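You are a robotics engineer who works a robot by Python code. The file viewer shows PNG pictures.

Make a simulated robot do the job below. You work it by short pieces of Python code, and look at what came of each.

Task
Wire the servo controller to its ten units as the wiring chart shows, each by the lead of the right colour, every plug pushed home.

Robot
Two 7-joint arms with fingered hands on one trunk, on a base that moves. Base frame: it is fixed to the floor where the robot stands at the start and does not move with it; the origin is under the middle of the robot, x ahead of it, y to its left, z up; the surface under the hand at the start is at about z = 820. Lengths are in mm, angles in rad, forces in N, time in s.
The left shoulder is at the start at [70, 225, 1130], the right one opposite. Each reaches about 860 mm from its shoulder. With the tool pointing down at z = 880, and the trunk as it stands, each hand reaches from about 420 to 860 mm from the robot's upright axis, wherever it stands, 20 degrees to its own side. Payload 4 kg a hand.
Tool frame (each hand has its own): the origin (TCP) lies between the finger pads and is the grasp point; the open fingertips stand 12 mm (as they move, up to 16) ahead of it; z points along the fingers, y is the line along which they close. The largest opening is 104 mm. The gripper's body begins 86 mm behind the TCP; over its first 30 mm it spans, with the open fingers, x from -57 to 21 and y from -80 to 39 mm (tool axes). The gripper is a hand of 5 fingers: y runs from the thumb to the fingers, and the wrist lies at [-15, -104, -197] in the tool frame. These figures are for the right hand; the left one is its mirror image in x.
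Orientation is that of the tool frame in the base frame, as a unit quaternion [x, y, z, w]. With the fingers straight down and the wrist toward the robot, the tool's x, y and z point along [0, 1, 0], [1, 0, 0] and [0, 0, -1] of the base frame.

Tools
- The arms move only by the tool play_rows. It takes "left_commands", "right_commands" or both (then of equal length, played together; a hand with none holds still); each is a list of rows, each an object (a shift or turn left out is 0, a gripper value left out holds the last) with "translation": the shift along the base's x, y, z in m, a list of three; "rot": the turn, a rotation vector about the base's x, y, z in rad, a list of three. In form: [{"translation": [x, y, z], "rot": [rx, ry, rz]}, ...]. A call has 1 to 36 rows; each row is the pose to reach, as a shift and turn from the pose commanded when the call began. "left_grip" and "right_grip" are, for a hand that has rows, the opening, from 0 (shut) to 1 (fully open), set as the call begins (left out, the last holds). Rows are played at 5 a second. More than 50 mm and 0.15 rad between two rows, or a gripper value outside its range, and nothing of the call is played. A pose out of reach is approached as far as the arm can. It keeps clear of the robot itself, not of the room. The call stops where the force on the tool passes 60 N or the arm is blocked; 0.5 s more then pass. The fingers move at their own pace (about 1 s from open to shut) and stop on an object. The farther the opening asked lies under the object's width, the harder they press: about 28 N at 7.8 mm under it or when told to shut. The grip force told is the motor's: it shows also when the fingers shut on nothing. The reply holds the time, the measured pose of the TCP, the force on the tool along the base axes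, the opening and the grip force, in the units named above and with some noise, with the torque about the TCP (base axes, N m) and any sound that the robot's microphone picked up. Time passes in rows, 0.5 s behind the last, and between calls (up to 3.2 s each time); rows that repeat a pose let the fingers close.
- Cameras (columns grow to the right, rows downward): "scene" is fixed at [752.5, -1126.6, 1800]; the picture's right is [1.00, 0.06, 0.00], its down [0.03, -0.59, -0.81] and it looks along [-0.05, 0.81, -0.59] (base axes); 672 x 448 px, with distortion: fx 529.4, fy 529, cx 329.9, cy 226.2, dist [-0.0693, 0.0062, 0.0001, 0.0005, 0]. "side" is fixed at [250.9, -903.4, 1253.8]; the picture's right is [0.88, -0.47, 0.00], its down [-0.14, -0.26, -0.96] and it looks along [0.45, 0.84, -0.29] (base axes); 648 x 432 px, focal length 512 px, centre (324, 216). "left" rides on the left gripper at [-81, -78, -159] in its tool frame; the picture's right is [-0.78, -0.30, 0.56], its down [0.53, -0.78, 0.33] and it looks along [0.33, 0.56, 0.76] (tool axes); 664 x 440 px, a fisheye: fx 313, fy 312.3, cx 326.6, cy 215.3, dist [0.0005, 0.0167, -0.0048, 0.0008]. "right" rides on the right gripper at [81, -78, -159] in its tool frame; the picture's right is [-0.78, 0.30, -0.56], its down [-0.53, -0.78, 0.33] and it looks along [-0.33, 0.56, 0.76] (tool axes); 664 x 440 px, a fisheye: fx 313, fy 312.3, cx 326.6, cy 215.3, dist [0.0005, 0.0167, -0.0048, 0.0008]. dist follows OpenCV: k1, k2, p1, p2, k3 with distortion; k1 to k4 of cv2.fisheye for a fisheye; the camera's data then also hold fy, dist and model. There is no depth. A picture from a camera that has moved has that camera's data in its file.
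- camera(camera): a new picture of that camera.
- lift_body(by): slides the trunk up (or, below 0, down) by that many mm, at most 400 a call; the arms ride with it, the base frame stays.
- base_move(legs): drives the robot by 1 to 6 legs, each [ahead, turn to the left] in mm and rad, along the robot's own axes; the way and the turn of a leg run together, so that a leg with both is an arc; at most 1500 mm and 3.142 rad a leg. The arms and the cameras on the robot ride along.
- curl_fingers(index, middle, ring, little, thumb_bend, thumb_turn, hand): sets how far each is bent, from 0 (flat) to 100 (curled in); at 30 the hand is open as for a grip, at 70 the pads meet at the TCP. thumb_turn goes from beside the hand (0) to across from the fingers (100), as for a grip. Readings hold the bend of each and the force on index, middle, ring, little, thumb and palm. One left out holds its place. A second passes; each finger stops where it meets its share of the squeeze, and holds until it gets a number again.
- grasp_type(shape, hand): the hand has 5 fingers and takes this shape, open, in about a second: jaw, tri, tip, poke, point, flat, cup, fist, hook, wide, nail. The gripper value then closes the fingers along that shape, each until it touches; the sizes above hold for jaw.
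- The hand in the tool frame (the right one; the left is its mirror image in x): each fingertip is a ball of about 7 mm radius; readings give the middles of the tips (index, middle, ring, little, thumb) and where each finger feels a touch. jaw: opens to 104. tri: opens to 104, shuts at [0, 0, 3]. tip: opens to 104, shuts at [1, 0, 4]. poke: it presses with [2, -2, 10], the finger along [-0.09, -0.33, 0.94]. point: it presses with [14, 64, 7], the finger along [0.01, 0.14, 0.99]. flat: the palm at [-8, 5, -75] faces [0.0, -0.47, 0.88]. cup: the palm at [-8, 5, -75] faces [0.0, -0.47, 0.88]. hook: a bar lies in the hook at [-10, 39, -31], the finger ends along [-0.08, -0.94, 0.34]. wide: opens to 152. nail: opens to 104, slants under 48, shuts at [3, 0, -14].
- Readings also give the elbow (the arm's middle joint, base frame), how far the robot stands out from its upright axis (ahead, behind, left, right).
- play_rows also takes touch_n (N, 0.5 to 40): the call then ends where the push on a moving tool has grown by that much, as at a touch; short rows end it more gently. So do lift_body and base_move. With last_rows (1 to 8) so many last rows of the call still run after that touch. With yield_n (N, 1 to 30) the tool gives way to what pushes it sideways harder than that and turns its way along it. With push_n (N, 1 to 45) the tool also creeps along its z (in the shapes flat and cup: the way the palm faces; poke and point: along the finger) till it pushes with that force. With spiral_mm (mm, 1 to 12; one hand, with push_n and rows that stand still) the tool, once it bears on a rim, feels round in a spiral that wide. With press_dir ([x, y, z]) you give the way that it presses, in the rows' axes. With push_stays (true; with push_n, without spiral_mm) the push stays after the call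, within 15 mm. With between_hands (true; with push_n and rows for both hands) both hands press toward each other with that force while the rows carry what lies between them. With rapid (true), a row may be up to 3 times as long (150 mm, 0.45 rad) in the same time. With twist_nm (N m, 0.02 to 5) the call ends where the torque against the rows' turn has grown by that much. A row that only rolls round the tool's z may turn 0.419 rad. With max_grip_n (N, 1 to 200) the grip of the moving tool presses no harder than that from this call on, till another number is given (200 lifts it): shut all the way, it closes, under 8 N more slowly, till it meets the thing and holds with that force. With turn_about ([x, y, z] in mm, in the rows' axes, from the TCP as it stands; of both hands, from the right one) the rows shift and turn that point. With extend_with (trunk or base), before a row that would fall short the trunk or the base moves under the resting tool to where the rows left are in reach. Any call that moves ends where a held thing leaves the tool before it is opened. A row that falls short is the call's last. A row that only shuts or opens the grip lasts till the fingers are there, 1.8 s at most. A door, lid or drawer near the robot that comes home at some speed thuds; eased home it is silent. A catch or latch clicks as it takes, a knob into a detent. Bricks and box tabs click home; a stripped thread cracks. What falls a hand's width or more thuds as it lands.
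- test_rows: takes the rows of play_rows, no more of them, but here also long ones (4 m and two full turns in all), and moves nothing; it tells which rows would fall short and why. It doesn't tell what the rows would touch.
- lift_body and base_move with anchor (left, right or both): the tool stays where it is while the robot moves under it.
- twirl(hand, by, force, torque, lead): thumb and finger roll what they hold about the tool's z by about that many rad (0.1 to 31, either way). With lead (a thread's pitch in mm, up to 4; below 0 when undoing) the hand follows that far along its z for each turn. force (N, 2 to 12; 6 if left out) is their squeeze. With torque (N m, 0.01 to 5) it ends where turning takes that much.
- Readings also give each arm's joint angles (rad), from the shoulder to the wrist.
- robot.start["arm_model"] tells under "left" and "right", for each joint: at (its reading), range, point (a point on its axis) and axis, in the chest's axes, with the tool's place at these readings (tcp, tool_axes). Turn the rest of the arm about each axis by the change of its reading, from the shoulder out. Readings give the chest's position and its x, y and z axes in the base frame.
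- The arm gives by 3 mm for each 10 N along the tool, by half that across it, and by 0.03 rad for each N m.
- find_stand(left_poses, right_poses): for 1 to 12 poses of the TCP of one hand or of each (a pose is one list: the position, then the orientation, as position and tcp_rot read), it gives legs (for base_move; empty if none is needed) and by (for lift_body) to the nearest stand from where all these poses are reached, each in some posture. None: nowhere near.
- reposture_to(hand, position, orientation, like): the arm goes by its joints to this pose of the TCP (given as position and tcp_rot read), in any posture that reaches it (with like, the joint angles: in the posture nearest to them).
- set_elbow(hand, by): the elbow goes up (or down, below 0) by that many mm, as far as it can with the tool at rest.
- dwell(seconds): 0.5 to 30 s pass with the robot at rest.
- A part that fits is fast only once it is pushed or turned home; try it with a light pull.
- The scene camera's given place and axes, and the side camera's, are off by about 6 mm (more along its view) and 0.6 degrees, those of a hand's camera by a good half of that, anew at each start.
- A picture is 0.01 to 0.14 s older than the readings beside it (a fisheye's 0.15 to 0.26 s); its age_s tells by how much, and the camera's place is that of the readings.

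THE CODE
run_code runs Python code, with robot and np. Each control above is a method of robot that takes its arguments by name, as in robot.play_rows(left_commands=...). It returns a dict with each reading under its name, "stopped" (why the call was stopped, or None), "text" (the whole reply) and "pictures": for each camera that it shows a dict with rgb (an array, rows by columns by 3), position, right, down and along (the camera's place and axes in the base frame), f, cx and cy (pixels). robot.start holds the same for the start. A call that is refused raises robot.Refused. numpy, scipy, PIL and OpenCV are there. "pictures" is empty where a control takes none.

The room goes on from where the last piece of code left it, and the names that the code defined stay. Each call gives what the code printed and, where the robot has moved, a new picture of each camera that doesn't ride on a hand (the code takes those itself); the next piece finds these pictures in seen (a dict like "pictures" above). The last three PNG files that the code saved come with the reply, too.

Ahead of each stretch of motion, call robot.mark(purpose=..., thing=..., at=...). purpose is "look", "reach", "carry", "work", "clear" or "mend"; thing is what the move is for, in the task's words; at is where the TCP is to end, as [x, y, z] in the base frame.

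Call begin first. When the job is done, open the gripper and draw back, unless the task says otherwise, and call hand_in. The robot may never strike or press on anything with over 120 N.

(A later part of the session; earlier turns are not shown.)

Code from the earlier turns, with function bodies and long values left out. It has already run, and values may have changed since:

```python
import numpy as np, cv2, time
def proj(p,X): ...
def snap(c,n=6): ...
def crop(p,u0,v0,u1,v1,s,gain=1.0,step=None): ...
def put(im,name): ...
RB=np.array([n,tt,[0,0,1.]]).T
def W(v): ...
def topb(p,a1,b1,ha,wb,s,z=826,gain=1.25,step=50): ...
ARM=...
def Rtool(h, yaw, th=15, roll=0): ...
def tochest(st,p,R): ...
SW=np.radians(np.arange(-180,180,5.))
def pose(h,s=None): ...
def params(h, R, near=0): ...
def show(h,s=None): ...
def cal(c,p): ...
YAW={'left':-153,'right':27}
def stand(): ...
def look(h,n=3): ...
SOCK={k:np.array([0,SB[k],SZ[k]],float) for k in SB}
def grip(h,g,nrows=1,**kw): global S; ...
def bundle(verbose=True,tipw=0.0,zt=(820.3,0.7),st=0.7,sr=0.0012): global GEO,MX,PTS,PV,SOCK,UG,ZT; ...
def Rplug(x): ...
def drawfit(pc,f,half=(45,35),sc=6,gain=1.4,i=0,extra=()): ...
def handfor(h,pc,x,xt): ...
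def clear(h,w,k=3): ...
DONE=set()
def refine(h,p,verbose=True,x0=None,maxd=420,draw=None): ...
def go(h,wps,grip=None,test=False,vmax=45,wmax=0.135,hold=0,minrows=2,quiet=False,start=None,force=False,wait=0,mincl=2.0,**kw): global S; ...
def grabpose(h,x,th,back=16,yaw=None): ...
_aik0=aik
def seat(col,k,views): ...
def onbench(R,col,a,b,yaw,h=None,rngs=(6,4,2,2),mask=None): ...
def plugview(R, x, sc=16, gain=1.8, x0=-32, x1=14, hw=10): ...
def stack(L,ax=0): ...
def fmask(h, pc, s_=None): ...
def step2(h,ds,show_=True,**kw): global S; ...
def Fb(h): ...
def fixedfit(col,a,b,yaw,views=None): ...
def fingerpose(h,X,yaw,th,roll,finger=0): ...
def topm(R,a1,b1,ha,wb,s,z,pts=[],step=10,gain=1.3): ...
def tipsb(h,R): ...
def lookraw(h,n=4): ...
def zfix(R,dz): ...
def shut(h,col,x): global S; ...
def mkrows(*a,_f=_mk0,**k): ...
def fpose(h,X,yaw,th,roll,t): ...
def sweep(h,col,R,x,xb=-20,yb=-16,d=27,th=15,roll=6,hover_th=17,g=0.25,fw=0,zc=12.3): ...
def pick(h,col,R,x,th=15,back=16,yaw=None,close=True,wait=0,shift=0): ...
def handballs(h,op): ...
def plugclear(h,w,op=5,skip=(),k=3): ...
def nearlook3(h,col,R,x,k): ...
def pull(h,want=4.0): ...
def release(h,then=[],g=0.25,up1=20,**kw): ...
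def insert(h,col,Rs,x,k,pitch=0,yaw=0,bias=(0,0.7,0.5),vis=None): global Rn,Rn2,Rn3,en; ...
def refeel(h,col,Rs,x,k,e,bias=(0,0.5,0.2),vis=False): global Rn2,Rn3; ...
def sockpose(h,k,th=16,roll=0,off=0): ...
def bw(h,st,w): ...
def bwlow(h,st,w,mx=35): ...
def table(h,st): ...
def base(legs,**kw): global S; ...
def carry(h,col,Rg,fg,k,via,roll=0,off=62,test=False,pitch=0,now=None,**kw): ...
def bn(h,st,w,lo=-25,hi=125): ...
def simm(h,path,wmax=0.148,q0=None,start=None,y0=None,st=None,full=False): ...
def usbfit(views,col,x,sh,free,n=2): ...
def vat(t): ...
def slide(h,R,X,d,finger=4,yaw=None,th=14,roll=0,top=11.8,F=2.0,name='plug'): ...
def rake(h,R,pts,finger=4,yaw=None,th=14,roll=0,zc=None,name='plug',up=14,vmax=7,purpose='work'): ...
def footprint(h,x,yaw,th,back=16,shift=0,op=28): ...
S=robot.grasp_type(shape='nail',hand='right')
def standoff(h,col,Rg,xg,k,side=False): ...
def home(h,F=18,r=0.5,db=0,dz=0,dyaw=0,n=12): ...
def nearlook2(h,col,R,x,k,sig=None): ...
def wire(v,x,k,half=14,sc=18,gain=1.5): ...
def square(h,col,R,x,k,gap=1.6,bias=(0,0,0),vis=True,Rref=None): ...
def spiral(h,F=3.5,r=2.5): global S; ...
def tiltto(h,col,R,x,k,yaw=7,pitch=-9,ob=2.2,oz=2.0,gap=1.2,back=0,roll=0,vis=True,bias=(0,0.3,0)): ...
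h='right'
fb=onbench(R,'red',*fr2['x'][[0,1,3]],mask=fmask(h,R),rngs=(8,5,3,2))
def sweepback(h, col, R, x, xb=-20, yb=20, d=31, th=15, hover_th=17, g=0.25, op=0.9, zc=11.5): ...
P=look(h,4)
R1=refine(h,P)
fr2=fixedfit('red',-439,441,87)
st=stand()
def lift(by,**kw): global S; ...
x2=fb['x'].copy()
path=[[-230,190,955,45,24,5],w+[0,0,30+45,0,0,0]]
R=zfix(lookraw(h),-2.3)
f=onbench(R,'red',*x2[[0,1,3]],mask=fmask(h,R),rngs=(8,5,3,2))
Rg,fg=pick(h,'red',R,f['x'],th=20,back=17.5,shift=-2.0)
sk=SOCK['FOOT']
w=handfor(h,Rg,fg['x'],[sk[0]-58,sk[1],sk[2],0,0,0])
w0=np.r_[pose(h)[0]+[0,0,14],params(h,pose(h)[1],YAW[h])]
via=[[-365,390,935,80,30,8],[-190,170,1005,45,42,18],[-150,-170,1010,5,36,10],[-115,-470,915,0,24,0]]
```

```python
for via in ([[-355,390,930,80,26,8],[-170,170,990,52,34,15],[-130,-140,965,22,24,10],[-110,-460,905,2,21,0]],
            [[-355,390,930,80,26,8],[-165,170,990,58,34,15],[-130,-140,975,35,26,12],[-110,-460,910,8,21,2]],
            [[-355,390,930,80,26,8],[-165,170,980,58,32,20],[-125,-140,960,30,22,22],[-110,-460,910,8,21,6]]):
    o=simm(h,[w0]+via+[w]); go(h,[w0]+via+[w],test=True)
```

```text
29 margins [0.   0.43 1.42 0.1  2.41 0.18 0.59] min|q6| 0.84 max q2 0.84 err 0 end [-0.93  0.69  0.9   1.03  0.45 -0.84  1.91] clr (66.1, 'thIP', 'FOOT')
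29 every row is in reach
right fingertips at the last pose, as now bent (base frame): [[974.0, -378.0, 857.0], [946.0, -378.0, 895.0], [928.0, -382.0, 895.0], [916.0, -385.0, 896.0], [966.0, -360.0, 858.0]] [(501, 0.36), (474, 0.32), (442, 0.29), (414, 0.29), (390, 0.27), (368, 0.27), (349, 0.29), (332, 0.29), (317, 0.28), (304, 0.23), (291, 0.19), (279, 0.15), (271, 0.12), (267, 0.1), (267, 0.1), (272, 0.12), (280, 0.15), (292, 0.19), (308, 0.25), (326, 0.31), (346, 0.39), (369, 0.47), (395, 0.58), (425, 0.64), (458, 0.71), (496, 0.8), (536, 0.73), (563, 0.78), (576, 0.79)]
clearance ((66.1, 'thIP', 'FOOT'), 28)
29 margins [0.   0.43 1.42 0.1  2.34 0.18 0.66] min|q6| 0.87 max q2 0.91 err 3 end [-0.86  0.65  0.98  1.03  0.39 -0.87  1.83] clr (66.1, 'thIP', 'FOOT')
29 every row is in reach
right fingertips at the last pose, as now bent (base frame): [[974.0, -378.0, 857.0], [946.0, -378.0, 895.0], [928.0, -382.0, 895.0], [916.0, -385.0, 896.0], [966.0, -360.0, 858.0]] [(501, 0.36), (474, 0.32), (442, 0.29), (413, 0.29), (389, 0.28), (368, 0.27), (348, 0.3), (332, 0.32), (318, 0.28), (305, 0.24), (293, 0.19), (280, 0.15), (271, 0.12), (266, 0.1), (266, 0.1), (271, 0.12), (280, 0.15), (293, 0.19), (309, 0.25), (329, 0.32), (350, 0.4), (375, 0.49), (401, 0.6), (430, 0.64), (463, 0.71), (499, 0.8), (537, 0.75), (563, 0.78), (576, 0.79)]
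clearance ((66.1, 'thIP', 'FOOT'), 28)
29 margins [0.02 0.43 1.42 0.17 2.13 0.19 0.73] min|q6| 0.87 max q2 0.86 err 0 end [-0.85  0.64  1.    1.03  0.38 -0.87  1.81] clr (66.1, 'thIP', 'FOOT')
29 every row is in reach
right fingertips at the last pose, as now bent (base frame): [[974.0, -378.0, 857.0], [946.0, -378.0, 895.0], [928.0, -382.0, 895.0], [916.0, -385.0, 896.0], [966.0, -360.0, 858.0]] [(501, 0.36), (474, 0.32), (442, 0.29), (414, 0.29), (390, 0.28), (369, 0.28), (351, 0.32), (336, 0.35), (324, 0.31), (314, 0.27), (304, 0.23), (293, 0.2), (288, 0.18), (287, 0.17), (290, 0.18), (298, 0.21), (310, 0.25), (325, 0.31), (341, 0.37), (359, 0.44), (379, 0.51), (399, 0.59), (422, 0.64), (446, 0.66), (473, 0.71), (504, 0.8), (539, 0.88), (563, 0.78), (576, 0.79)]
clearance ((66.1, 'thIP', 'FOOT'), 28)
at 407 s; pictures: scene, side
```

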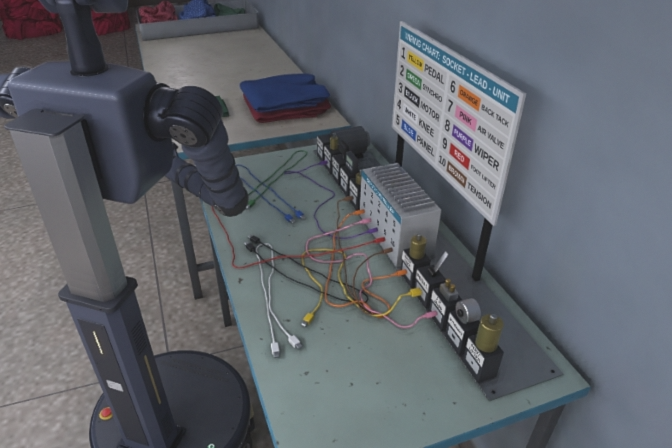

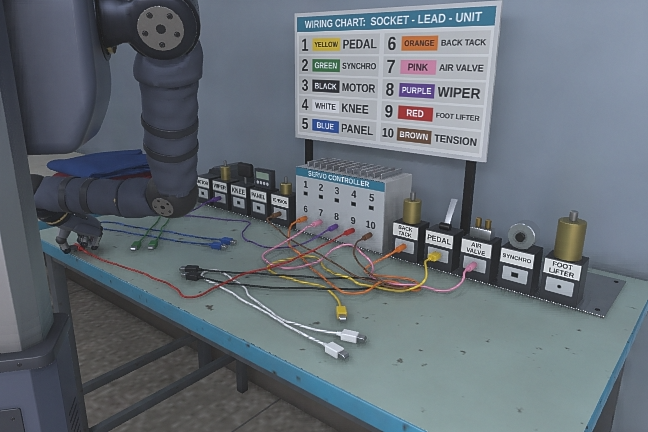

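```python
via=[[-355,390,935,80,26,8],[-165,170,985,58,32,20],[-125,-140,965,30,22,22],[-110,-460,910,8,21,6]]
Rs,fs=carry(h,'red',Rg,fg,'FOOT',via,roll=0,off=58,wmax=0.145)
```

```text
30 every row is in reach [ -78.59 -526.99  844.07   -1.63   19.77   -0.12] home [(9.7, 'thIP', 'FOOT'), (11.1, 'tipT', 'FOOT'), (11.9, 'thIP', 'SYNCHRO')]
right t 413.8 p [ -78.72 -526.92  845.7 ] ypr [-1.71 19.9  -0.11] F [-0.99  0.74  1.  ] T [-0.   -0.01  0.03] open 5.4 grip 12.7 stopped None
   q [-0.665, 0.55, 1.216, 1.059, 0.201, -0.934, 1.59] elbow [-431.44 -290.36 1093.5 ] ff [10.7, 0.0, 0.0, 0.1, 10.9, 0.0] chest [-708.77   31.96 1312.8 ]
swivel 55
refine n 156 ['FOOT', 'SYNCHRO'] [ 1.42 -2.04 -1.39] [ 0.   -0.11  0.05] sd [0.16 0.23 0.18] med 0.13 bias [-0.15  0.16]
rigid [ -61.49 -526.78  858.66   -0.13    0.47    0.01] 
edge  [ -60.4  -528.21  858.71   -8.9     1.13    0.01] 
photo [ -60.29 -527.5   860.09   -4.64    8.11    0.01] sd [0.06 0.18 0.34 0.36 0.56 0.  ] 3.22 1342 pinch in plug [-18.28  -0.01   2.4 ] was [-17.21   0.06   2.  ] sock [  -4.84 -525.47  857.31]
   tips [4.0, 8.4, -13.9] [3.2, -12.7, -14.6] [[3.9, 3.7, -11.9], None, None, None, [3.0, -7.6, -12.7]]
at 414 s; pictures: scene, side, b.png
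```

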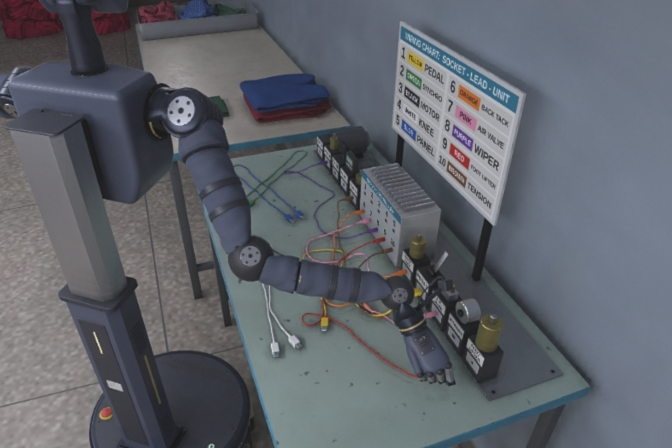

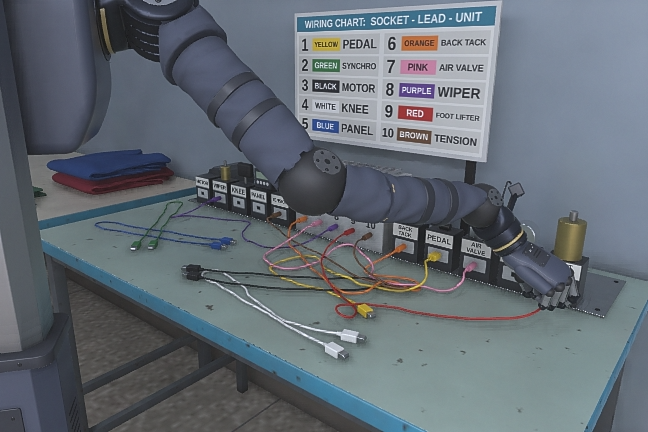

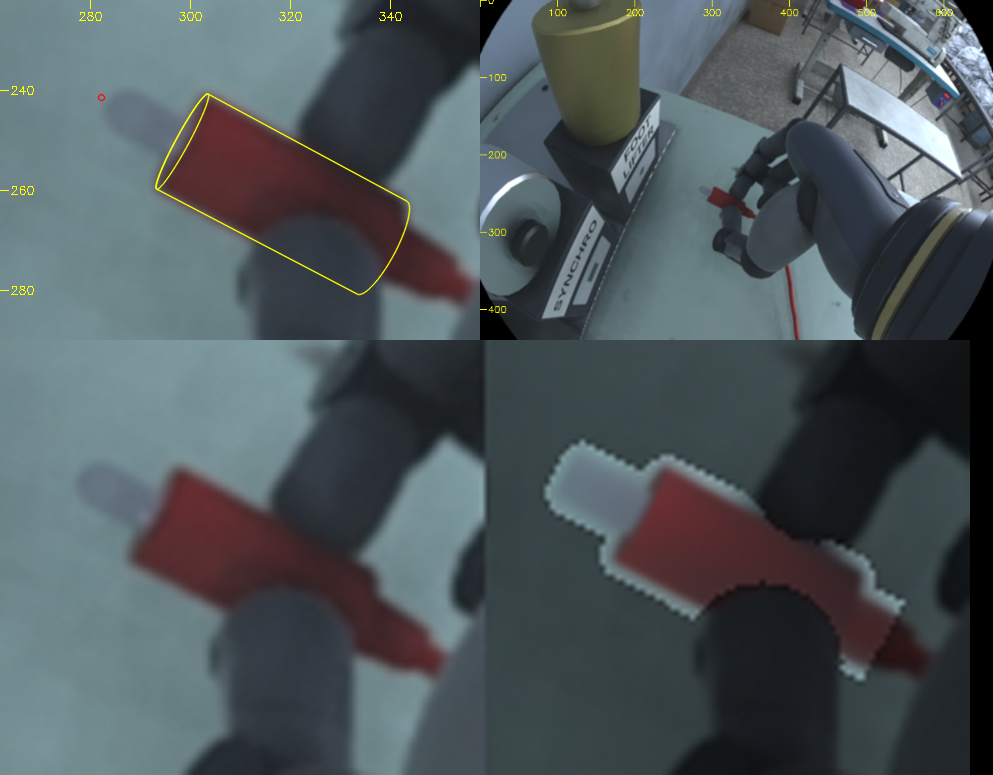

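```python
robot.mark(purpose='carry',thing='red plug to socket FOOT',at=W(pose(h)[0]+[58,0,0]).tolist())
grip(h,0.0,nrows=3,max_grip_n=200)
Rs,fs=standoff(h,'red',Rg,fg['x'],'FOOT')
im,ang=plugview(Rs,fs['x']); put(im,'a.png'); print(ang)
```

```text
right t 414.5 p [ -78.68 -526.83  845.6 ] ypr [-1.84 20.24 -0.15] F [-1.7  -0.69 -0.3 ] T [ 0.01 -0.03  0.01] open 5.5 grip 12.5 stopped None
   q [-0.665, 0.55, 1.216, 1.061, 0.201, -0.934, 1.59] elbow [-432.4  -288.54 1096.6 ] ff [10.4, 0.0, 0.0, 0.0, 10.7, 0.1] chest [-708.77   31.96 1312.8 ]
   tips [4.0, 8.4, -13.9] [3.2, -12.7, -14.6] [[3.6, 4.1, -11.8], None, None, None, [3.1, -8.1, -12.6]]
refine n 156 ['FOOT', 'SYNCHRO'] [ 1.74 -2.03 -1.62] [ 0.01 -0.07  0.07] sd [0.16 0.23 0.18] med 0.13 bias [-0.14  0.13]
rigid [ -61.28 -526.56  858.39   -0.12    0.45    0.03] 
edge  [ -60.17 -527.88  858.37   -8.59    1.18    0.03] 
photo [ -60.13 -527.43  859.29   -4.84    7.37    0.03] sd [0.07 0.16 0.32 0.33 0.54 0.  ] 3.42 1343 pinch in plug [-18.2    0.08   2.7 ] was [-17.21   0.06   2.  ] sock [  -4.84 -525.47  857.31]
   tips [4.0, 8.4, -13.9] [3.2, -12.7, -14.6] [[3.6, 4.1, -11.8], None, None, None, [3.1, -8.1, -12.6]]
6.120616244492095
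at 415 s; pictures: scene, side, b.png, a.png
```

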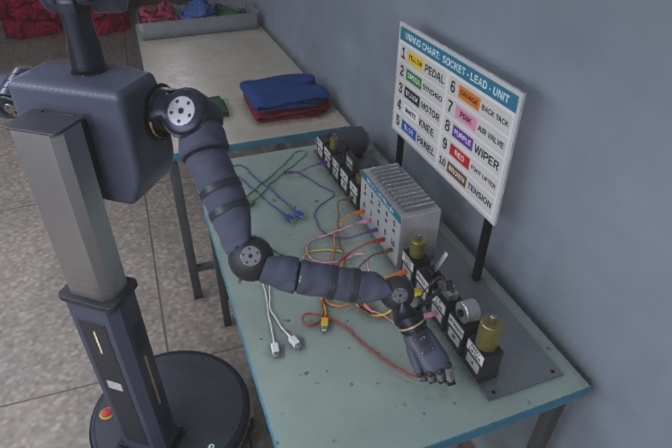

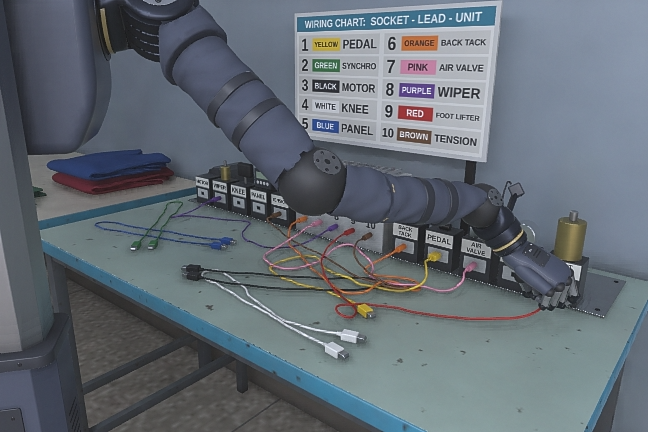

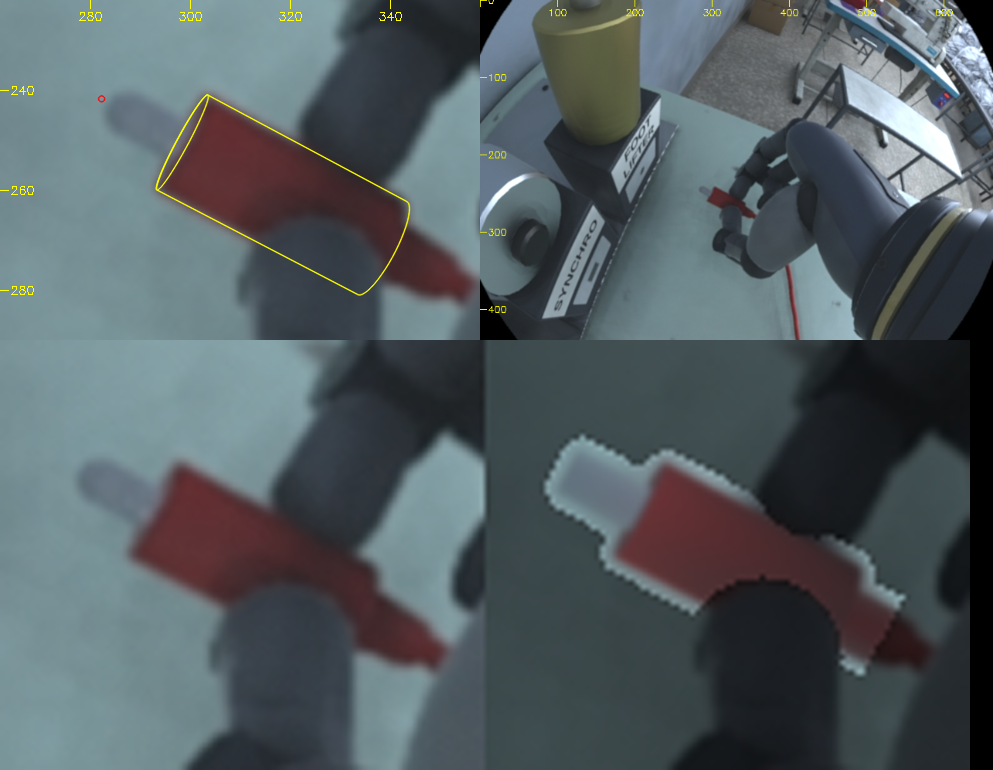

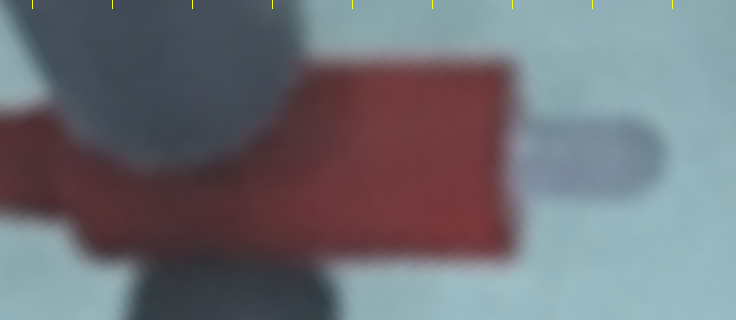

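```python
ok=insert(h,'red',Rs,fs['x'],'FOOT',pitch=2,yaw=-0.5,bias=(0,0.5,0.5)); print(ok)
```

```text
to [ -35.55 -526.73  844.83    2.59   14.85    0.22] home clearance [(13.2, 'idxPIP', 'FOOT'), (13.4, 'thIP', 'FOOT')] [(112.1, 'tMCP', 'AIR'), (116.4, 'tIP', 'AIR')]
{'FOOTl': -0.2, 'FOOTr': 0.2, 'SYNCHROl': 0.8, 'SYNCHROr': -0.8}
right t 416.2 p [ -36.04 -524.39  842.9 ] ypr [ 2.52 14.51  0.13] F [-0.18  0.08 -0.1 ] T [0. 0. 0.] open 5.5 grip 12.4 stopped None
   q [-0.586, 0.733, 1.141, 0.81, 0.257, -0.911, 1.459] elbow [-369.31 -285.01 1111.8 ] ff [10.7, 0.1, 0.0, 0.0, 11.0, 0.0] chest [-708.77   31.96 1312.8 ]
near [ 2.14 -3.13  0.76] [-0.02 -0.04  0.02] sd [0.19 0.39 1.03] {'FOOTf': 0.07, 'FOOTl': 0.34, 'SYNCHROf': -0.08, 'SYNCHROr': -0.11} table 0 None
rigid [ -15.86 -524.13  856.15   -0.59    1.71   -0.02] [-1.33  1.24 -0.87] 
fit   [ -15.94 -524.3   855.69   -1.23    0.51   -0.02] 3.41 1237 tip-socket [-1.4   0.97 -1.53]
right t 418.8 p [ -31.86 -526.82  846.6 ] ypr [ 2.41 14.63  0.12] F [-2.1  -0.85  0.  ] T [ 0.01 -0.02 -0.06] open 4.4 grip 28.0 stopped stopped in row 10 (right hand): the force on the tool changed by as much as was asked; the commanded pose now lies on the row's line, as far along as the tool got
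   q [-0.578, 0.75, 1.141, 0.784, 0.258, -0.904, 1.452] elbow [-366.23 -283.38 1114.3 ] ff [23.5, 0.0, 0.0, 0.1, 22.5, 0.1] chest [-708.98   31.73 1312.8 ]
   tips [3.6, 8.0, -12.6] [1.9, -12.1, -15.2] [[4.1, 4.1, -9.4], None, None, None, [2.8, -8.2, -11.2]]
   >> stopped in row 10 (right hand): the force on the tool changed by as much as was asked; the commanded pose now lies on the row's line, as far along as the tool got
near [ 2.21 -1.88  1.45] [-0.01 -0.03 -0.01] sd [0.21 0.38 0.97] {'FOOTf': 0.06, 'FOOTl': 0.17, 'SYNCHROf': -0.06, 'SYNCHROr': -0.15} table 0 None
rigid [ -10.81 -525.32  860.62   -1.26    0.58   -0.09] [ 3.72 -0.06  3.41] 
fit   [ -11.32 -525.48  860.45   -1.31    0.19   -0.09] 3.64 978 tip-socket [ 3.22 -0.23  3.18]
dF [-1.66 -1.2  -0.26]
right t 421.4 p [ -25.95 -526.72  843.8 ] ypr [ 2.19 14.3   0.22] F [-19.21   1.31   1.9 ] T [ 0.   -0.22  0.01] open 4.7 grip 28.0 stopped None
   q [-0.536, 0.799, 1.121, 0.686, 0.255, -0.874, 1.438] elbow [-347.39 -279.42 1119.1 ] ff [26.3, 0.1, 0.0, 0.0, 29.3, 0.1] chest [-711.59   30.44 1312.1 ]
   tips [4.0, 8.5, -13.3] [0.2, -12.1, -15.6] [[1.8, 4.2, -11.3], None, None, None, [1.0, -6.8, -12.0]]
near [ 2.01 -2.01 -0.94] [ 0.   -0.04  0.06] sd [0.26 0.35 1.16] {'FOOTf': -0.8, 'SYNCHROf': 0.05, 'SYNCHROr': 0.01} table 0 None
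rigid [  -5.77 -528.61  856.49   -0.98    1.48    0.05] tip-socket [ 8.77 -3.3  -0.57]
False
at 421 s; pictures: scene, side, b.png
```

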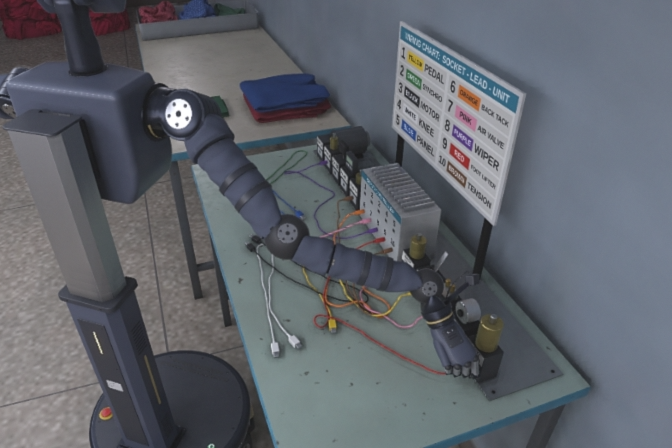

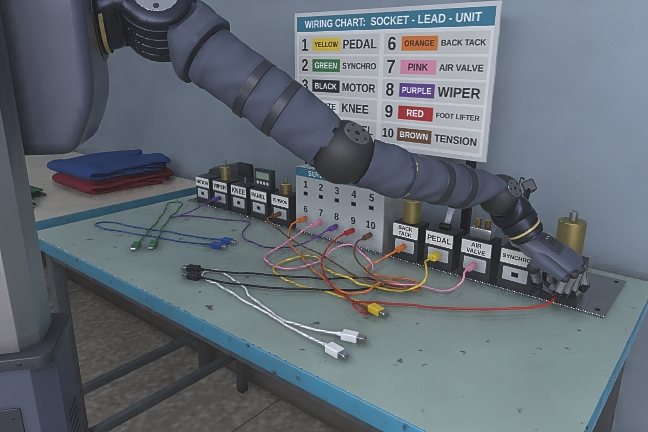

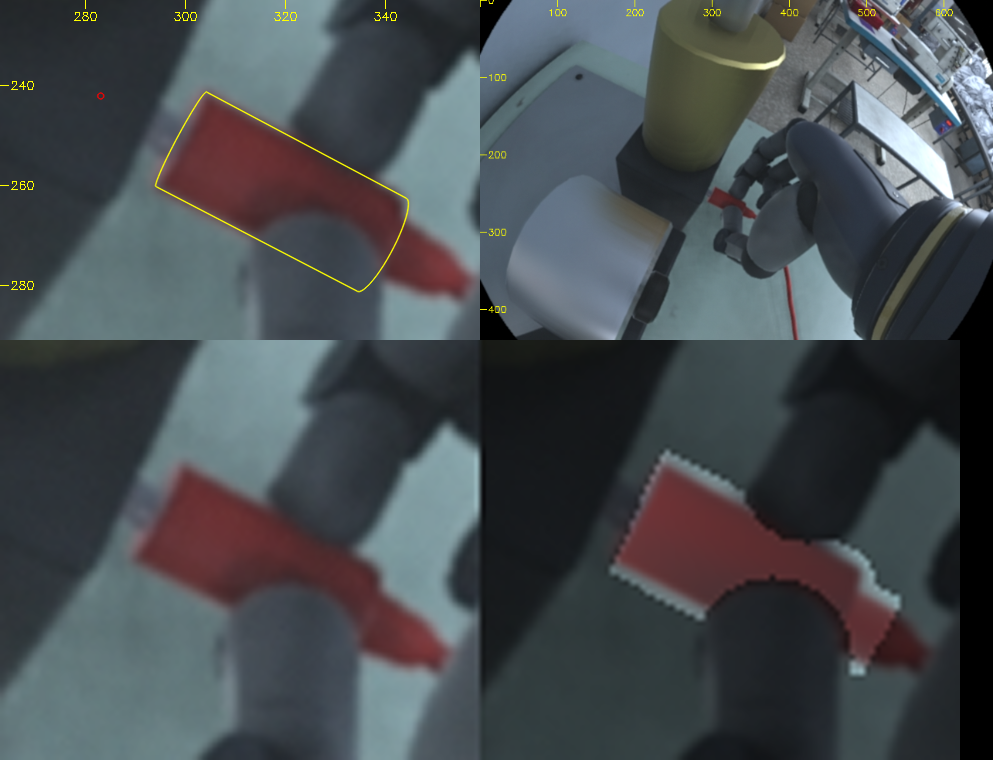

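```python
print([l for l in S['text'].split('\n') if not l.startswith(('left_','right_'))])
Rn4,f4,e4=nearlook2(h,'red',Rs,fs['x'],'FOOT',sig=(4,1.5,.5,6,2,.01))
sd_=cal('side',snap('side',8)); c=proj(sd_,W(SOCK['FOOT'])); put(crop(sd_,int(c[0])-50,int(c[1])-40,int(c[0])+40,int(c[1])+40,8,1.6),'a.png')
```

```text
['clock: 421.4', "right joints allow a turn about the tool's z of: [0.349, -0.698]", 'trunk travel left (down, up): [-807.0, 133.0]', 'robot x, y, heading: [174.4, -102.6, 1.33]', 'stands out: [379.0, 270.0, 619.0, 915.0]', 'chest position: [171.8, -103.8, 1312.1]', 'chest axes: [[0.2389, 0.971, 0.0015], [-0.971, 0.2389, -0.0026], [-0.0029, -0.0008, 1.0]]']
near [ 1.96 -2.02 -0.9 ] [ 0.   -0.04  0.04] sd [0.26 0.35 1.16] {'SYNCHROf': -0.01, 'SYNCHROr': 0.01} table 0 None
rigid [  -5.85 -528.62  856.54   -1.01    1.48    0.05] [ 8.69 -3.31 -0.52] 
fit   [  -8.16 -528.12  856.19    2.45    0.29    0.05] 3.37 686 tip-socket [ 6.37 -2.23 -1.07]
at 421 s; pictures: b.png, a.png
```

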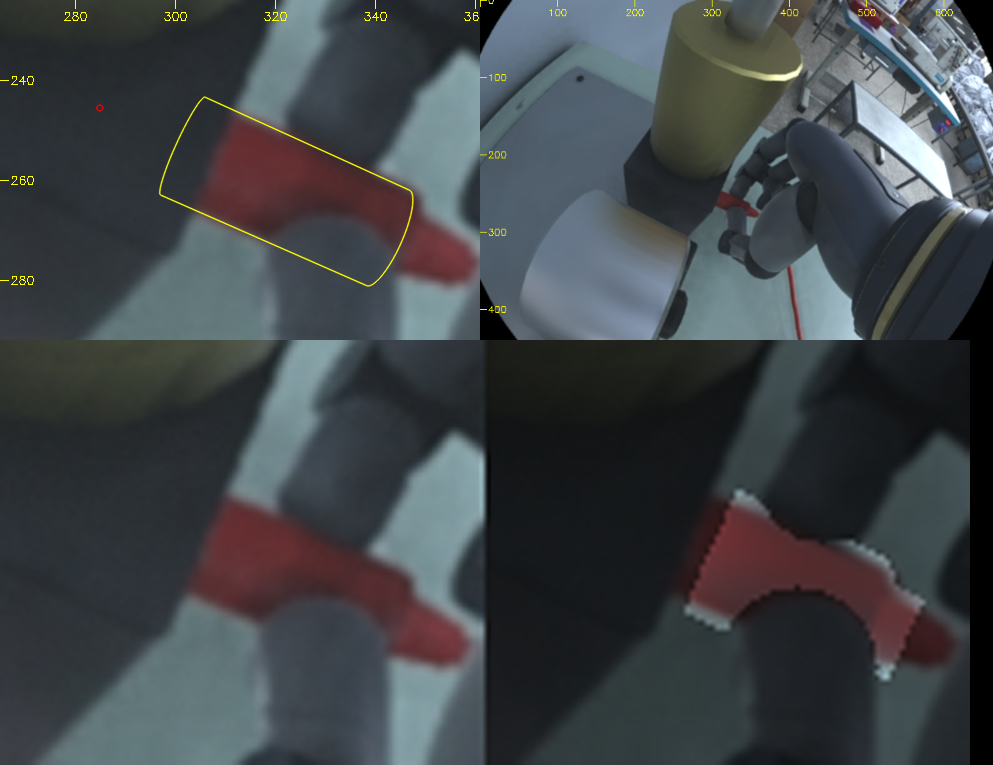

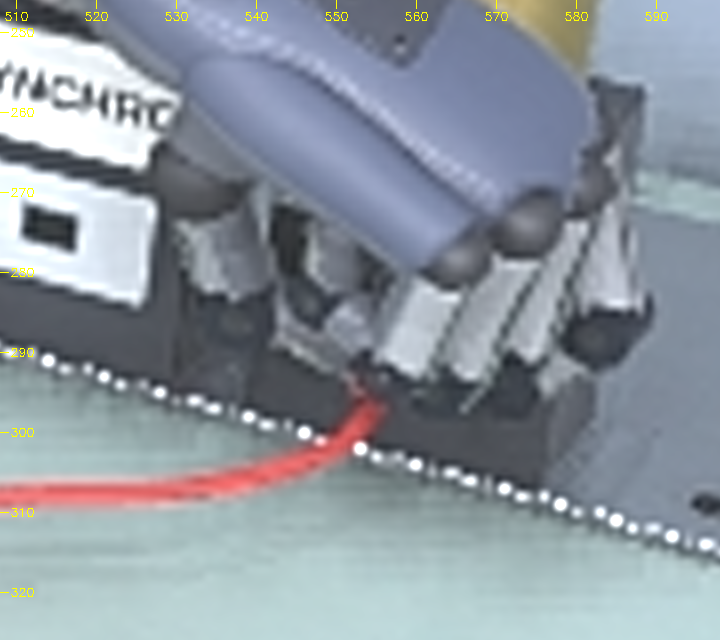

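```python
ok=home(h,F=22,r=0.5,db=1.0,dz=0.6,dyaw=-2,n=12); print(ok)
Rn5,f5,e5=nearlook2(h,'red',Rn4,f4['x'],'FOOT',sig=(4,1.5,.5,6,2,.01))
if ok: pull(h)
```

```text
right t 424.0 p [ -24.71 -528.66  844.3 ] ypr [-0.42 14.09  0.12] F [-20.71   0.1    1.1 ] T [ 0.01 -0.2  -0.02] open 4.7 grip 28.0 stopped None
   q [-0.51, 0.82, 1.107, 0.654, 0.227, -0.895, 1.482] elbow [-341.48 -276.5  1121.7 ] ff [26.3, 0.0, 0.1, 0.0, 28.7, 0.1] chest [-711.97   30.06 1312.1 ]
   tips [4.0, 8.5, -13.3] [-2.0, -11.3, -16.3] [[2.3, 5.2, -10.8], None, None, None, [0.6, -7.6, -12.7]]
False
near [ 1.18 -1.08 -0.57] [ 0.   -0.02  0.02] sd [1.2  0.35 1.17] {'SYNCHROr': -0.0} table 0 None
rigid [  -6.94 -527.39  856.54   -0.      0.16   -0.16] [ 7.6  -1.92 -0.74] 
fit   [  -8.71 -527.    856.25    2.35   -0.95   -0.16] 2.46 579 tip-socket [ 5.82 -1.13 -1.22]
at 424 s; pictures: scene, side, b.png
```

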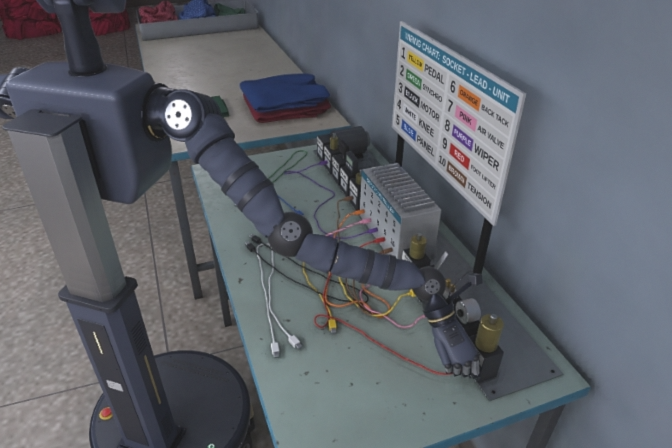

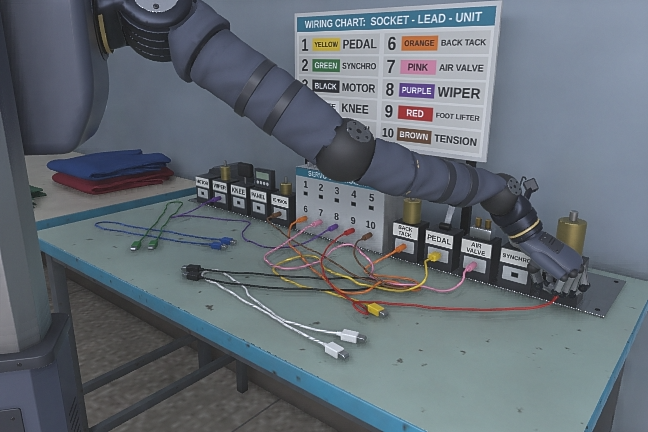

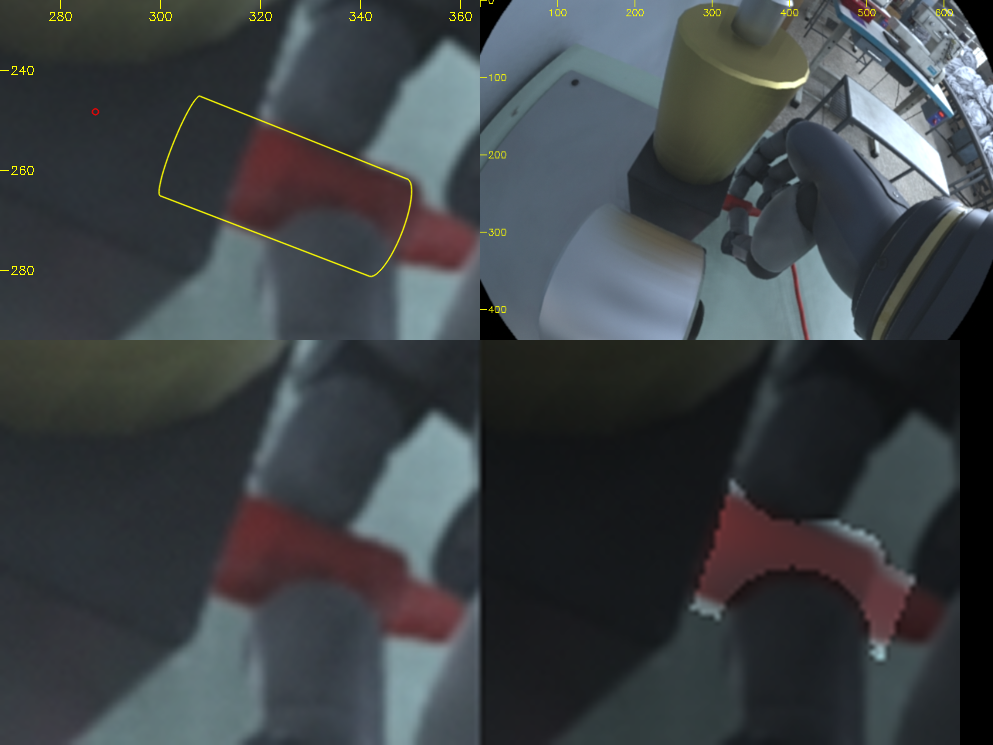

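```python
def mouth(h,k,below=2.2):
    # moment that the socket exerts on the plug about its mouth (bench axes, N mm)
    p,R=pose(h); T=np.array(S[h+'_fingertips']); r=R@((T[0]+T[4])/2)-[0,0,below]; r[0]=SOCK[k][0]-p[0]
    F=Fb(h); M=np.array(S[h+'_ft_torque'])@RB*1000-np.cross(r,F); print('   F',F,'mouth moment',M.round(0),'(+b: socket wants nose down; +z: wants nose left)'); return F,M
def home2(h,F=18,r=0.4,db=0,dz=0,dyaw=0,dpitch=0,droll=0,rock=0,n=12):
    ds=[]
    for i in range(n):
        u=min(1,(i+1)/3); wig=(i<n-3)
        ds.append([0,db*u+r*np.sin(i*1.3)*wig,dz*u+r*np.cos(i*1.3)*(0<i)*wig,dyaw*u,dpitch*u,droll*u+rock*np.sin(i*1.4)*wig])
    step2(h,ds,push_n=F,press_dir=(RB@[1,0,0]).tolist()); return 'snap' in S['text'] or 'click' in S['text']
mouth(h,'FOOT')
ok=home2(h,F=20,r=0.4,db=0.6,dz=1.3,dyaw=-1.5,dpitch=-3); print(ok); mouth(h,'FOOT')
if ok: pull(h)
```

```text
F [-22.03  -0.25   1.03] mouth moment [  8.  93. -46.] (+b: socket wants nose down; +z: wants nose left)
right t 426.6 p [ -21.89 -526.38  845.8 ] ypr [-1.66 11.25  0.22] F [-18.69  -0.     1.3 ] T [-0.02 -0.19 -0.06] open 4.7 grip 27.8 stopped None
   q [-0.463, 0.88, 1.075, 0.564, 0.222, -0.927, 1.466] elbow [-321.22 -271.52 1128.1 ] ff [26.9, 0.1, 0.0, 0.0, 29.6, 0.0] chest [-712.05   30.64 1312.1 ]
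   tips [3.7, 9.5, -13.5] [-0.8, -11.3, -16.6] [[2.8, 5.0, -11.3], None, None, None, [-0.8, -6.8, -12.5]]
   >> heard: snap
True
   F [-17.98  -0.3    1.61] mouth moment [-30.  73. -71.] (+b: socket wants nose down; +z: wants nose left)
right t 428.9 p [ -23.34 -524.68  845.6 ] ypr [-1.05 11.66  0.43] F [ 1.26 -0.86  0.  ] T [ 0.    0.03 -0.04] open 4.6 grip 26.6 stopped None
   q [-0.51, 0.834, 1.103, 0.66, 0.229, -0.956, 1.473] elbow [-338.08 -274.9  1124.9 ] ff [20.4, 0.1, 0.1, 0.0, 20.1, 0.0] chest [-706.8    30.47 1313.5 ]
   tips [4.1, 9.2, -12.8] [1.3, -11.7, -15.8] [[3.9, 4.4, -11.8], None, None, None, [1.6, -7.8, -12.3]]
pull: force -18.0 -> 0.9 moved [-1.45  1.7  -0.2 ]
at 429 s; pictures: scene, side
```

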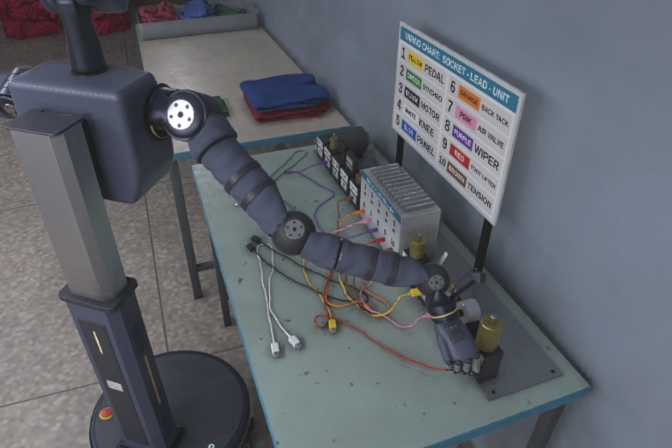

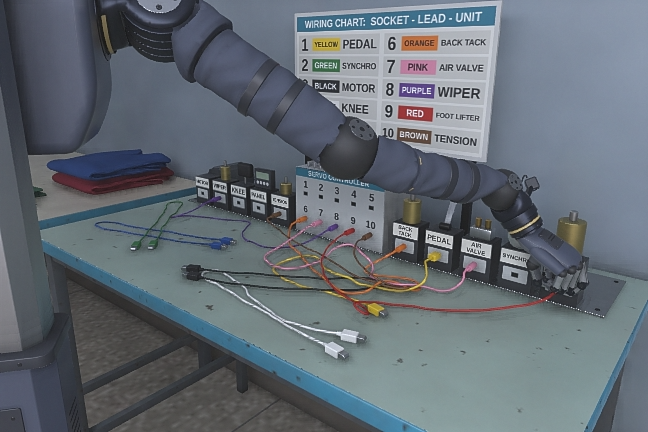

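```python
pull(h,3.8)
sc_=cal('scene',snap('scene',8)); sd_=cal('side',snap('side',8))
put(topb(sc_,20,600,500,1200,1.25,gain=1.5),'a.png')
put(topb(sd_,20,600,500,1200,1.25,gain=1.3),'b.png')
```

```text
right t 429.9 p [ -23.51 -524.06  846.1 ] ypr [-0.94 11.65  0.42] F [ 5.26 -2.45 -0.9 ] T [ 0.01  0.1  -0.04] open 4.5 grip 28.5 stopped None
   q [-0.518, 0.827, 1.107, 0.681, 0.229, -0.965, 1.477] elbow [-341.47 -279.55 1125.8 ] ff [26.4, 0.0, 0.1, 0.0, 25.3, 0.0] chest [-706.93   31.18 1312.7 ]
   tips [4.1, 9.2, -12.8] [1.3, -11.7, -15.8] [[2.7, 4.1, -11.3], None, None, None, [1.1, -6.5, -12.3]]
pull: force 0.9 -> 5.0 moved [-0.17  0.62  0.5 ]
at 430 s; pictures: scene, side, a.png, b.png
```

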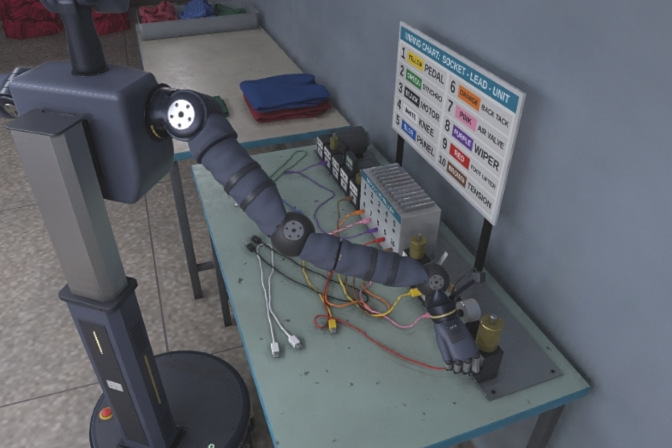

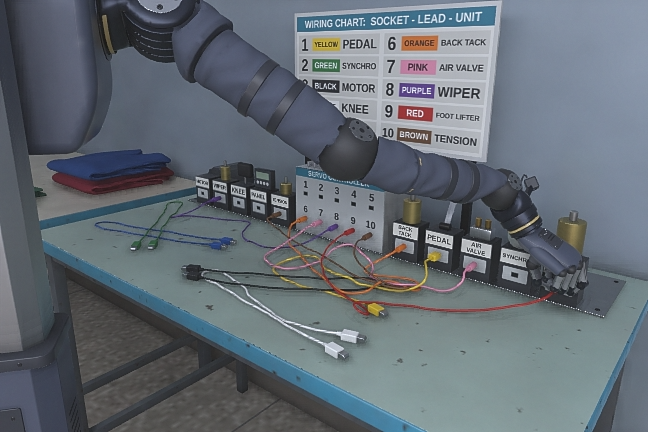

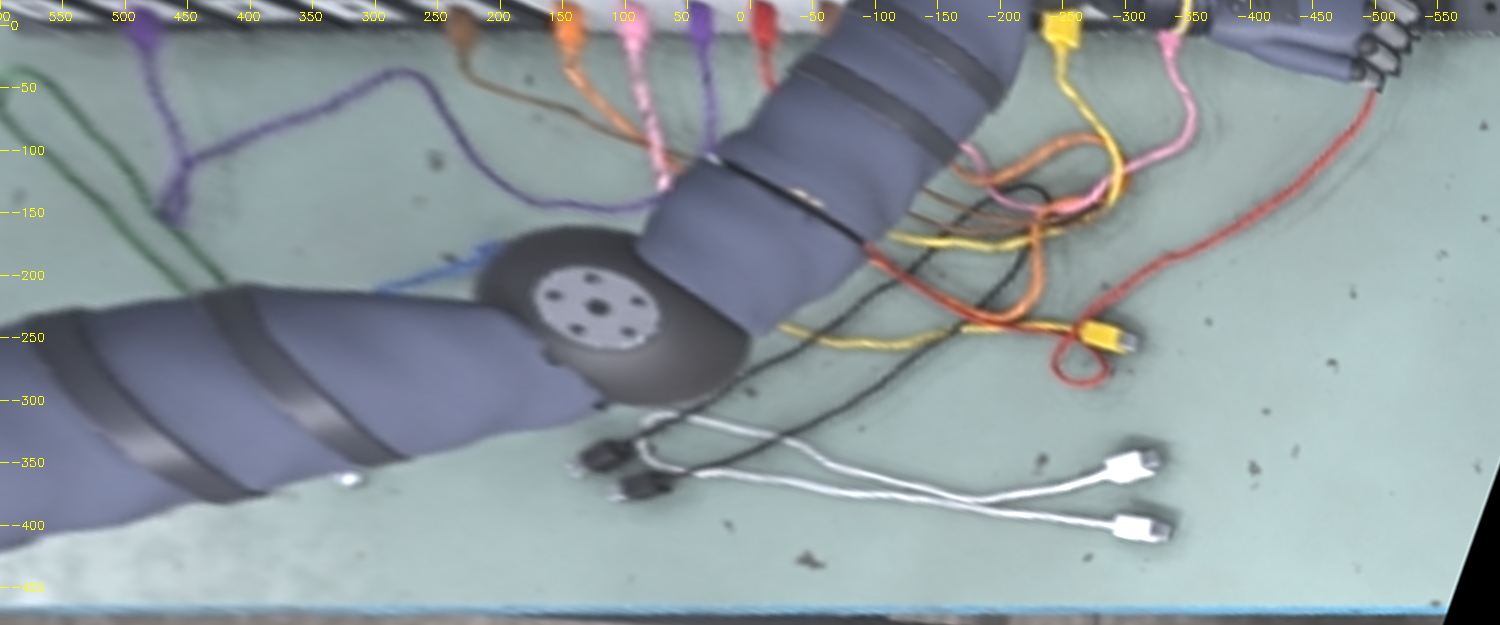

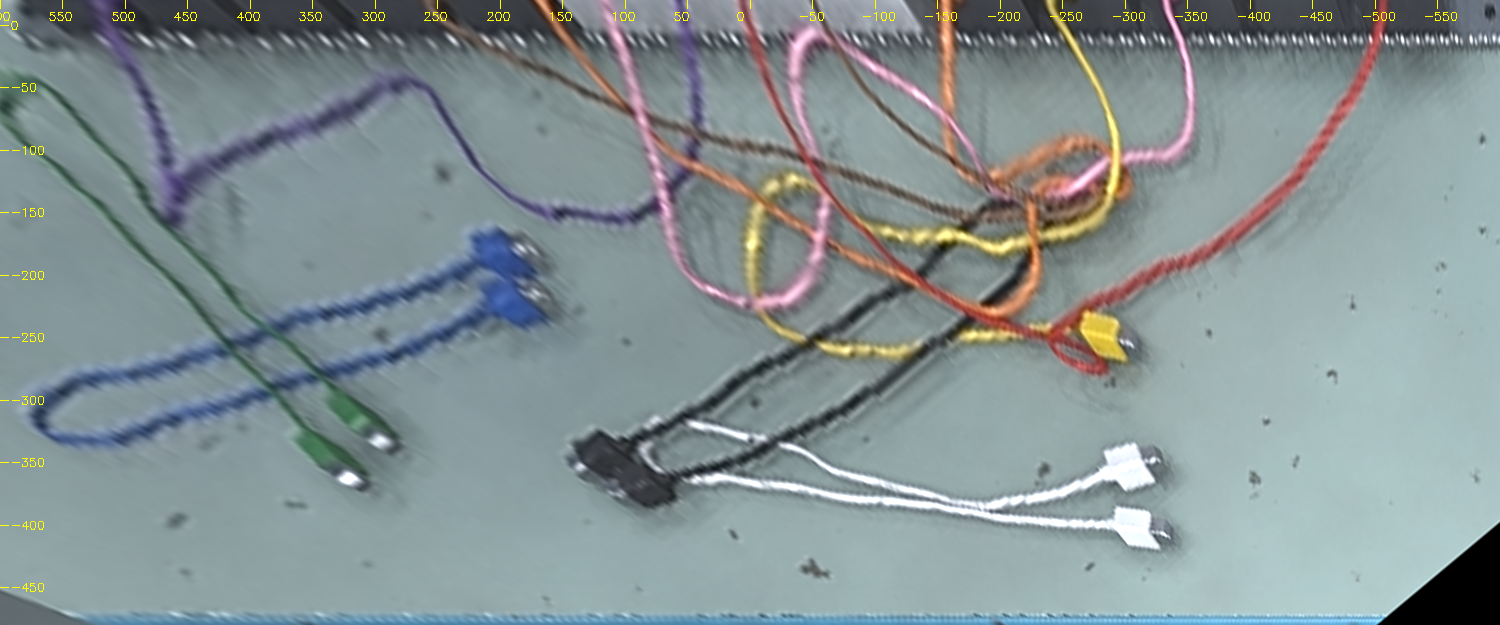

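```python
DONE.add('FOOT')
F_={}
for nm,col,a,b,y in [('B1','blue',-180,185,285),('B2','blue',-217,176,285),('W1','white',-350,-316,287),('W2','white',-405,-324,263),('K1','black',-350,130,112),('K2','black',-372,100,105),('G1','green',-321,305,220),('G2','green',-352,330,220),('Y2','yellow',-254,-297,258)]:
    F_[nm]=fixedfit(col,a,b,y)['x']
st=stand()
names=list(F_)+['5','4','3','2','1','SYNCHRO','PANEL','KNEE','MOTOR']
print('      '+' '.join('%6s'%k[:6] for k in names))
for hd in (53,70,88):
  for z in (1357,1312,1280):
    s_=(st[0],st[1],hd,z); print(hd,z,' '.join('%6.2f'%bn(h,s_,grabpose(h,F_[k],20) if k in F_ else sockpose(h,k,20)) for k in names))
```

```text
blue [-178.22  186.03  825.57  288.14] 0.58 20
blue [-220.25  176.79  825.57  277.21] 0.85 22
white [-348.86 -316.17  825.57  286.85] 0.23 47
white [-403.59 -323.27  825.57  263.  ] 0.25 43
black [-350.22  128.51  825.57  114.45] 0.51 25
black [-372.46   97.38  825.57  108.96] 0.21 22
green [-321.26  303.4   825.57  229.23] 0.38 12
green [-354.42  326.31  825.57  225.11] 1.39 14
yellow [-251.96 -296.92  825.57  255.75] 0.39 33
          B1     B2     W1     W2     K1     K2     G1     G2     Y2      5      4      3      2      1 SYNCHR  PANEL   KNEE  MOTOR
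53 1357  -0.01   0.41   0.23   0.33   0.49   0.46   0.65   0.79   0.39   0.48   0.45   0.40   0.38   0.35   0.77  -9.00  -9.00  -9.00
53 1312   0.40   0.58   0.22   0.31   0.33   0.30   0.90   0.94   0.26   0.44   0.41   0.36   0.34   0.30   0.90  -0.11  -9.00  -9.00
53 1280   0.47   0.56   0.22   0.25   0.22   0.18   0.89   0.96   0.20   0.42   0.39   0.34   0.31   0.30   0.82   0.12  -9.00  -9.00
70 1357   0.60   0.73   0.36   0.31   0.24   0.14   0.97   1.04   0.26   0.53   0.50   0.47   0.45   0.43   0.30   0.36  -9.00  -9.00
70 1312   0.59   0.69   0.36   0.25   0.19   0.09   0.95   1.03   0.15   0.53   0.49   0.45   0.41   0.41   0.68   0.39  -0.13  -9.00
70 1280   0.57   0.65   0.26   0.21   0.16   0.03   0.93   0.98   0.09   0.48   0.48   0.45   0.41   0.35   0.69   0.33   0.10  -9.00
88 1357   0.64   0.74   0.28   0.23   0.09  -0.06   0.91   0.95   0.20   0.63   0.64   0.59   0.56   0.54  -9.00   0.53   0.19  -9.00
88 1312   0.61   0.72   0.27   0.13   0.02  -0.09   0.81   0.90   0.12   0.65   0.67   0.62   0.57   0.50  -9.00   0.44   0.40  -9.00
88 1280   0.59   0.63   0.23   0.08  -0.02  -0.10   0.72   0.81   0.09   0.52   0.50   0.49   0.50   0.44   0.05   0.38   0.34  -9.00
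at 430 s; pictures: none, as the robot has not moved
```

```python
robot.mark(purpose='clear',thing='red plug in FOOT',at=W([-125,-470,925]).tolist())
release(h,then=[[-125,-470,925,8,17,4]],g=0.25,hold=1)
P=look(h,4); R1=refine(h,P); R1['h']=h; R1['S']=P['S']
f=seat('red','FOOT',[R1]); put(stack([drawfit(R1,f,(48,34),7,gain=1.6),crop(R1,0,0,664,440,1,1.3,100)],1),'a.png')
xb2=F_['B2']; hov=fpose(h,np.r_[xb2[:2]+(Rplug(xb2)@[-18,19,0])[:2],ZT+9.5+32],283,15,0,[0,53.4,4])
print(hov)
def sols(h,w,st=None):
    st=st or stand(); w=np.r_[w,np.zeros(6-len(w))]; Q,m,el,d,wr=_aik0(h,*tochest(st,w[:3],Rtool(h,*w[3:])))
    for i in range(0,len(SW),max(1,len(SW)//18)):
        if m[i]>0.05: print('  sw',round(np.degrees(SW[i])),Q[i].round(2),round(m[i],2),round(el[i,2]+st[3]))
sols(h,hov); print(ARM[h]['rng'])
```

```text
right t 433.4 p [-126.14 -471.5   925.  ] ypr [ 7.36 17.    3.77] F [ 0.95 -0.08 -0.4 ] T [-0.01 -0.02  0.  ] open 26.2 grip 0.1 stopped None
   q [-0.829, 0.365, 1.354, 1.574, 0.403, -1.218, 1.393] elbow [-508.24 -307.53 1105.7 ] ff [0.1, 0.1, 0.1, 0.0, 0.0, 0.1] chest [-708.06   31.33 1311.2 ]
refine n 238 ['AIR', 'FOOT', 'PEDAL', 'SYNCHRO'] [ 0.59 -1.54 -2.48] [-0.04 -0.03 -0.05] sd [0.29 0.35 0.2 ] med 0.1 bias [-0.04 -0.08]
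seat red FOOT gap 0.64 [-1.11  0.32 -0.  ] 37 0.23
[-151.86  210.05  864.74  283.     15.      0.  ]
  sw -140 [ 1.44 -0.01  2.52  0.82 -2.39 -1.5  -2.9 ] 0.05 1252
  sw 80 [ 0.98  0.6  -1.24  0.82  1.59 -1.83 -2.17] 0.18 1160
  sw 100 [ 1.15  0.61 -1.65  0.82  1.9  -1.69 -2.19] 0.32 1194
  sw 120 [ 1.3   0.57 -2.06  0.82  2.22 -1.56 -2.26] 0.45 1226
  sw 140 [ 1.42  0.49 -2.45  0.82  2.54 -1.46 -2.36] 0.12 1252
[[-1.15  2.97]
 [-0.4   2.57]
 [-2.57  2.57]
 [ 0.03  2.51]
 [-2.86  2.86]
 [-2.01  2.01]
 [-3.    3.  ]]
at 433 s; pictures: scene, side, a.png
```

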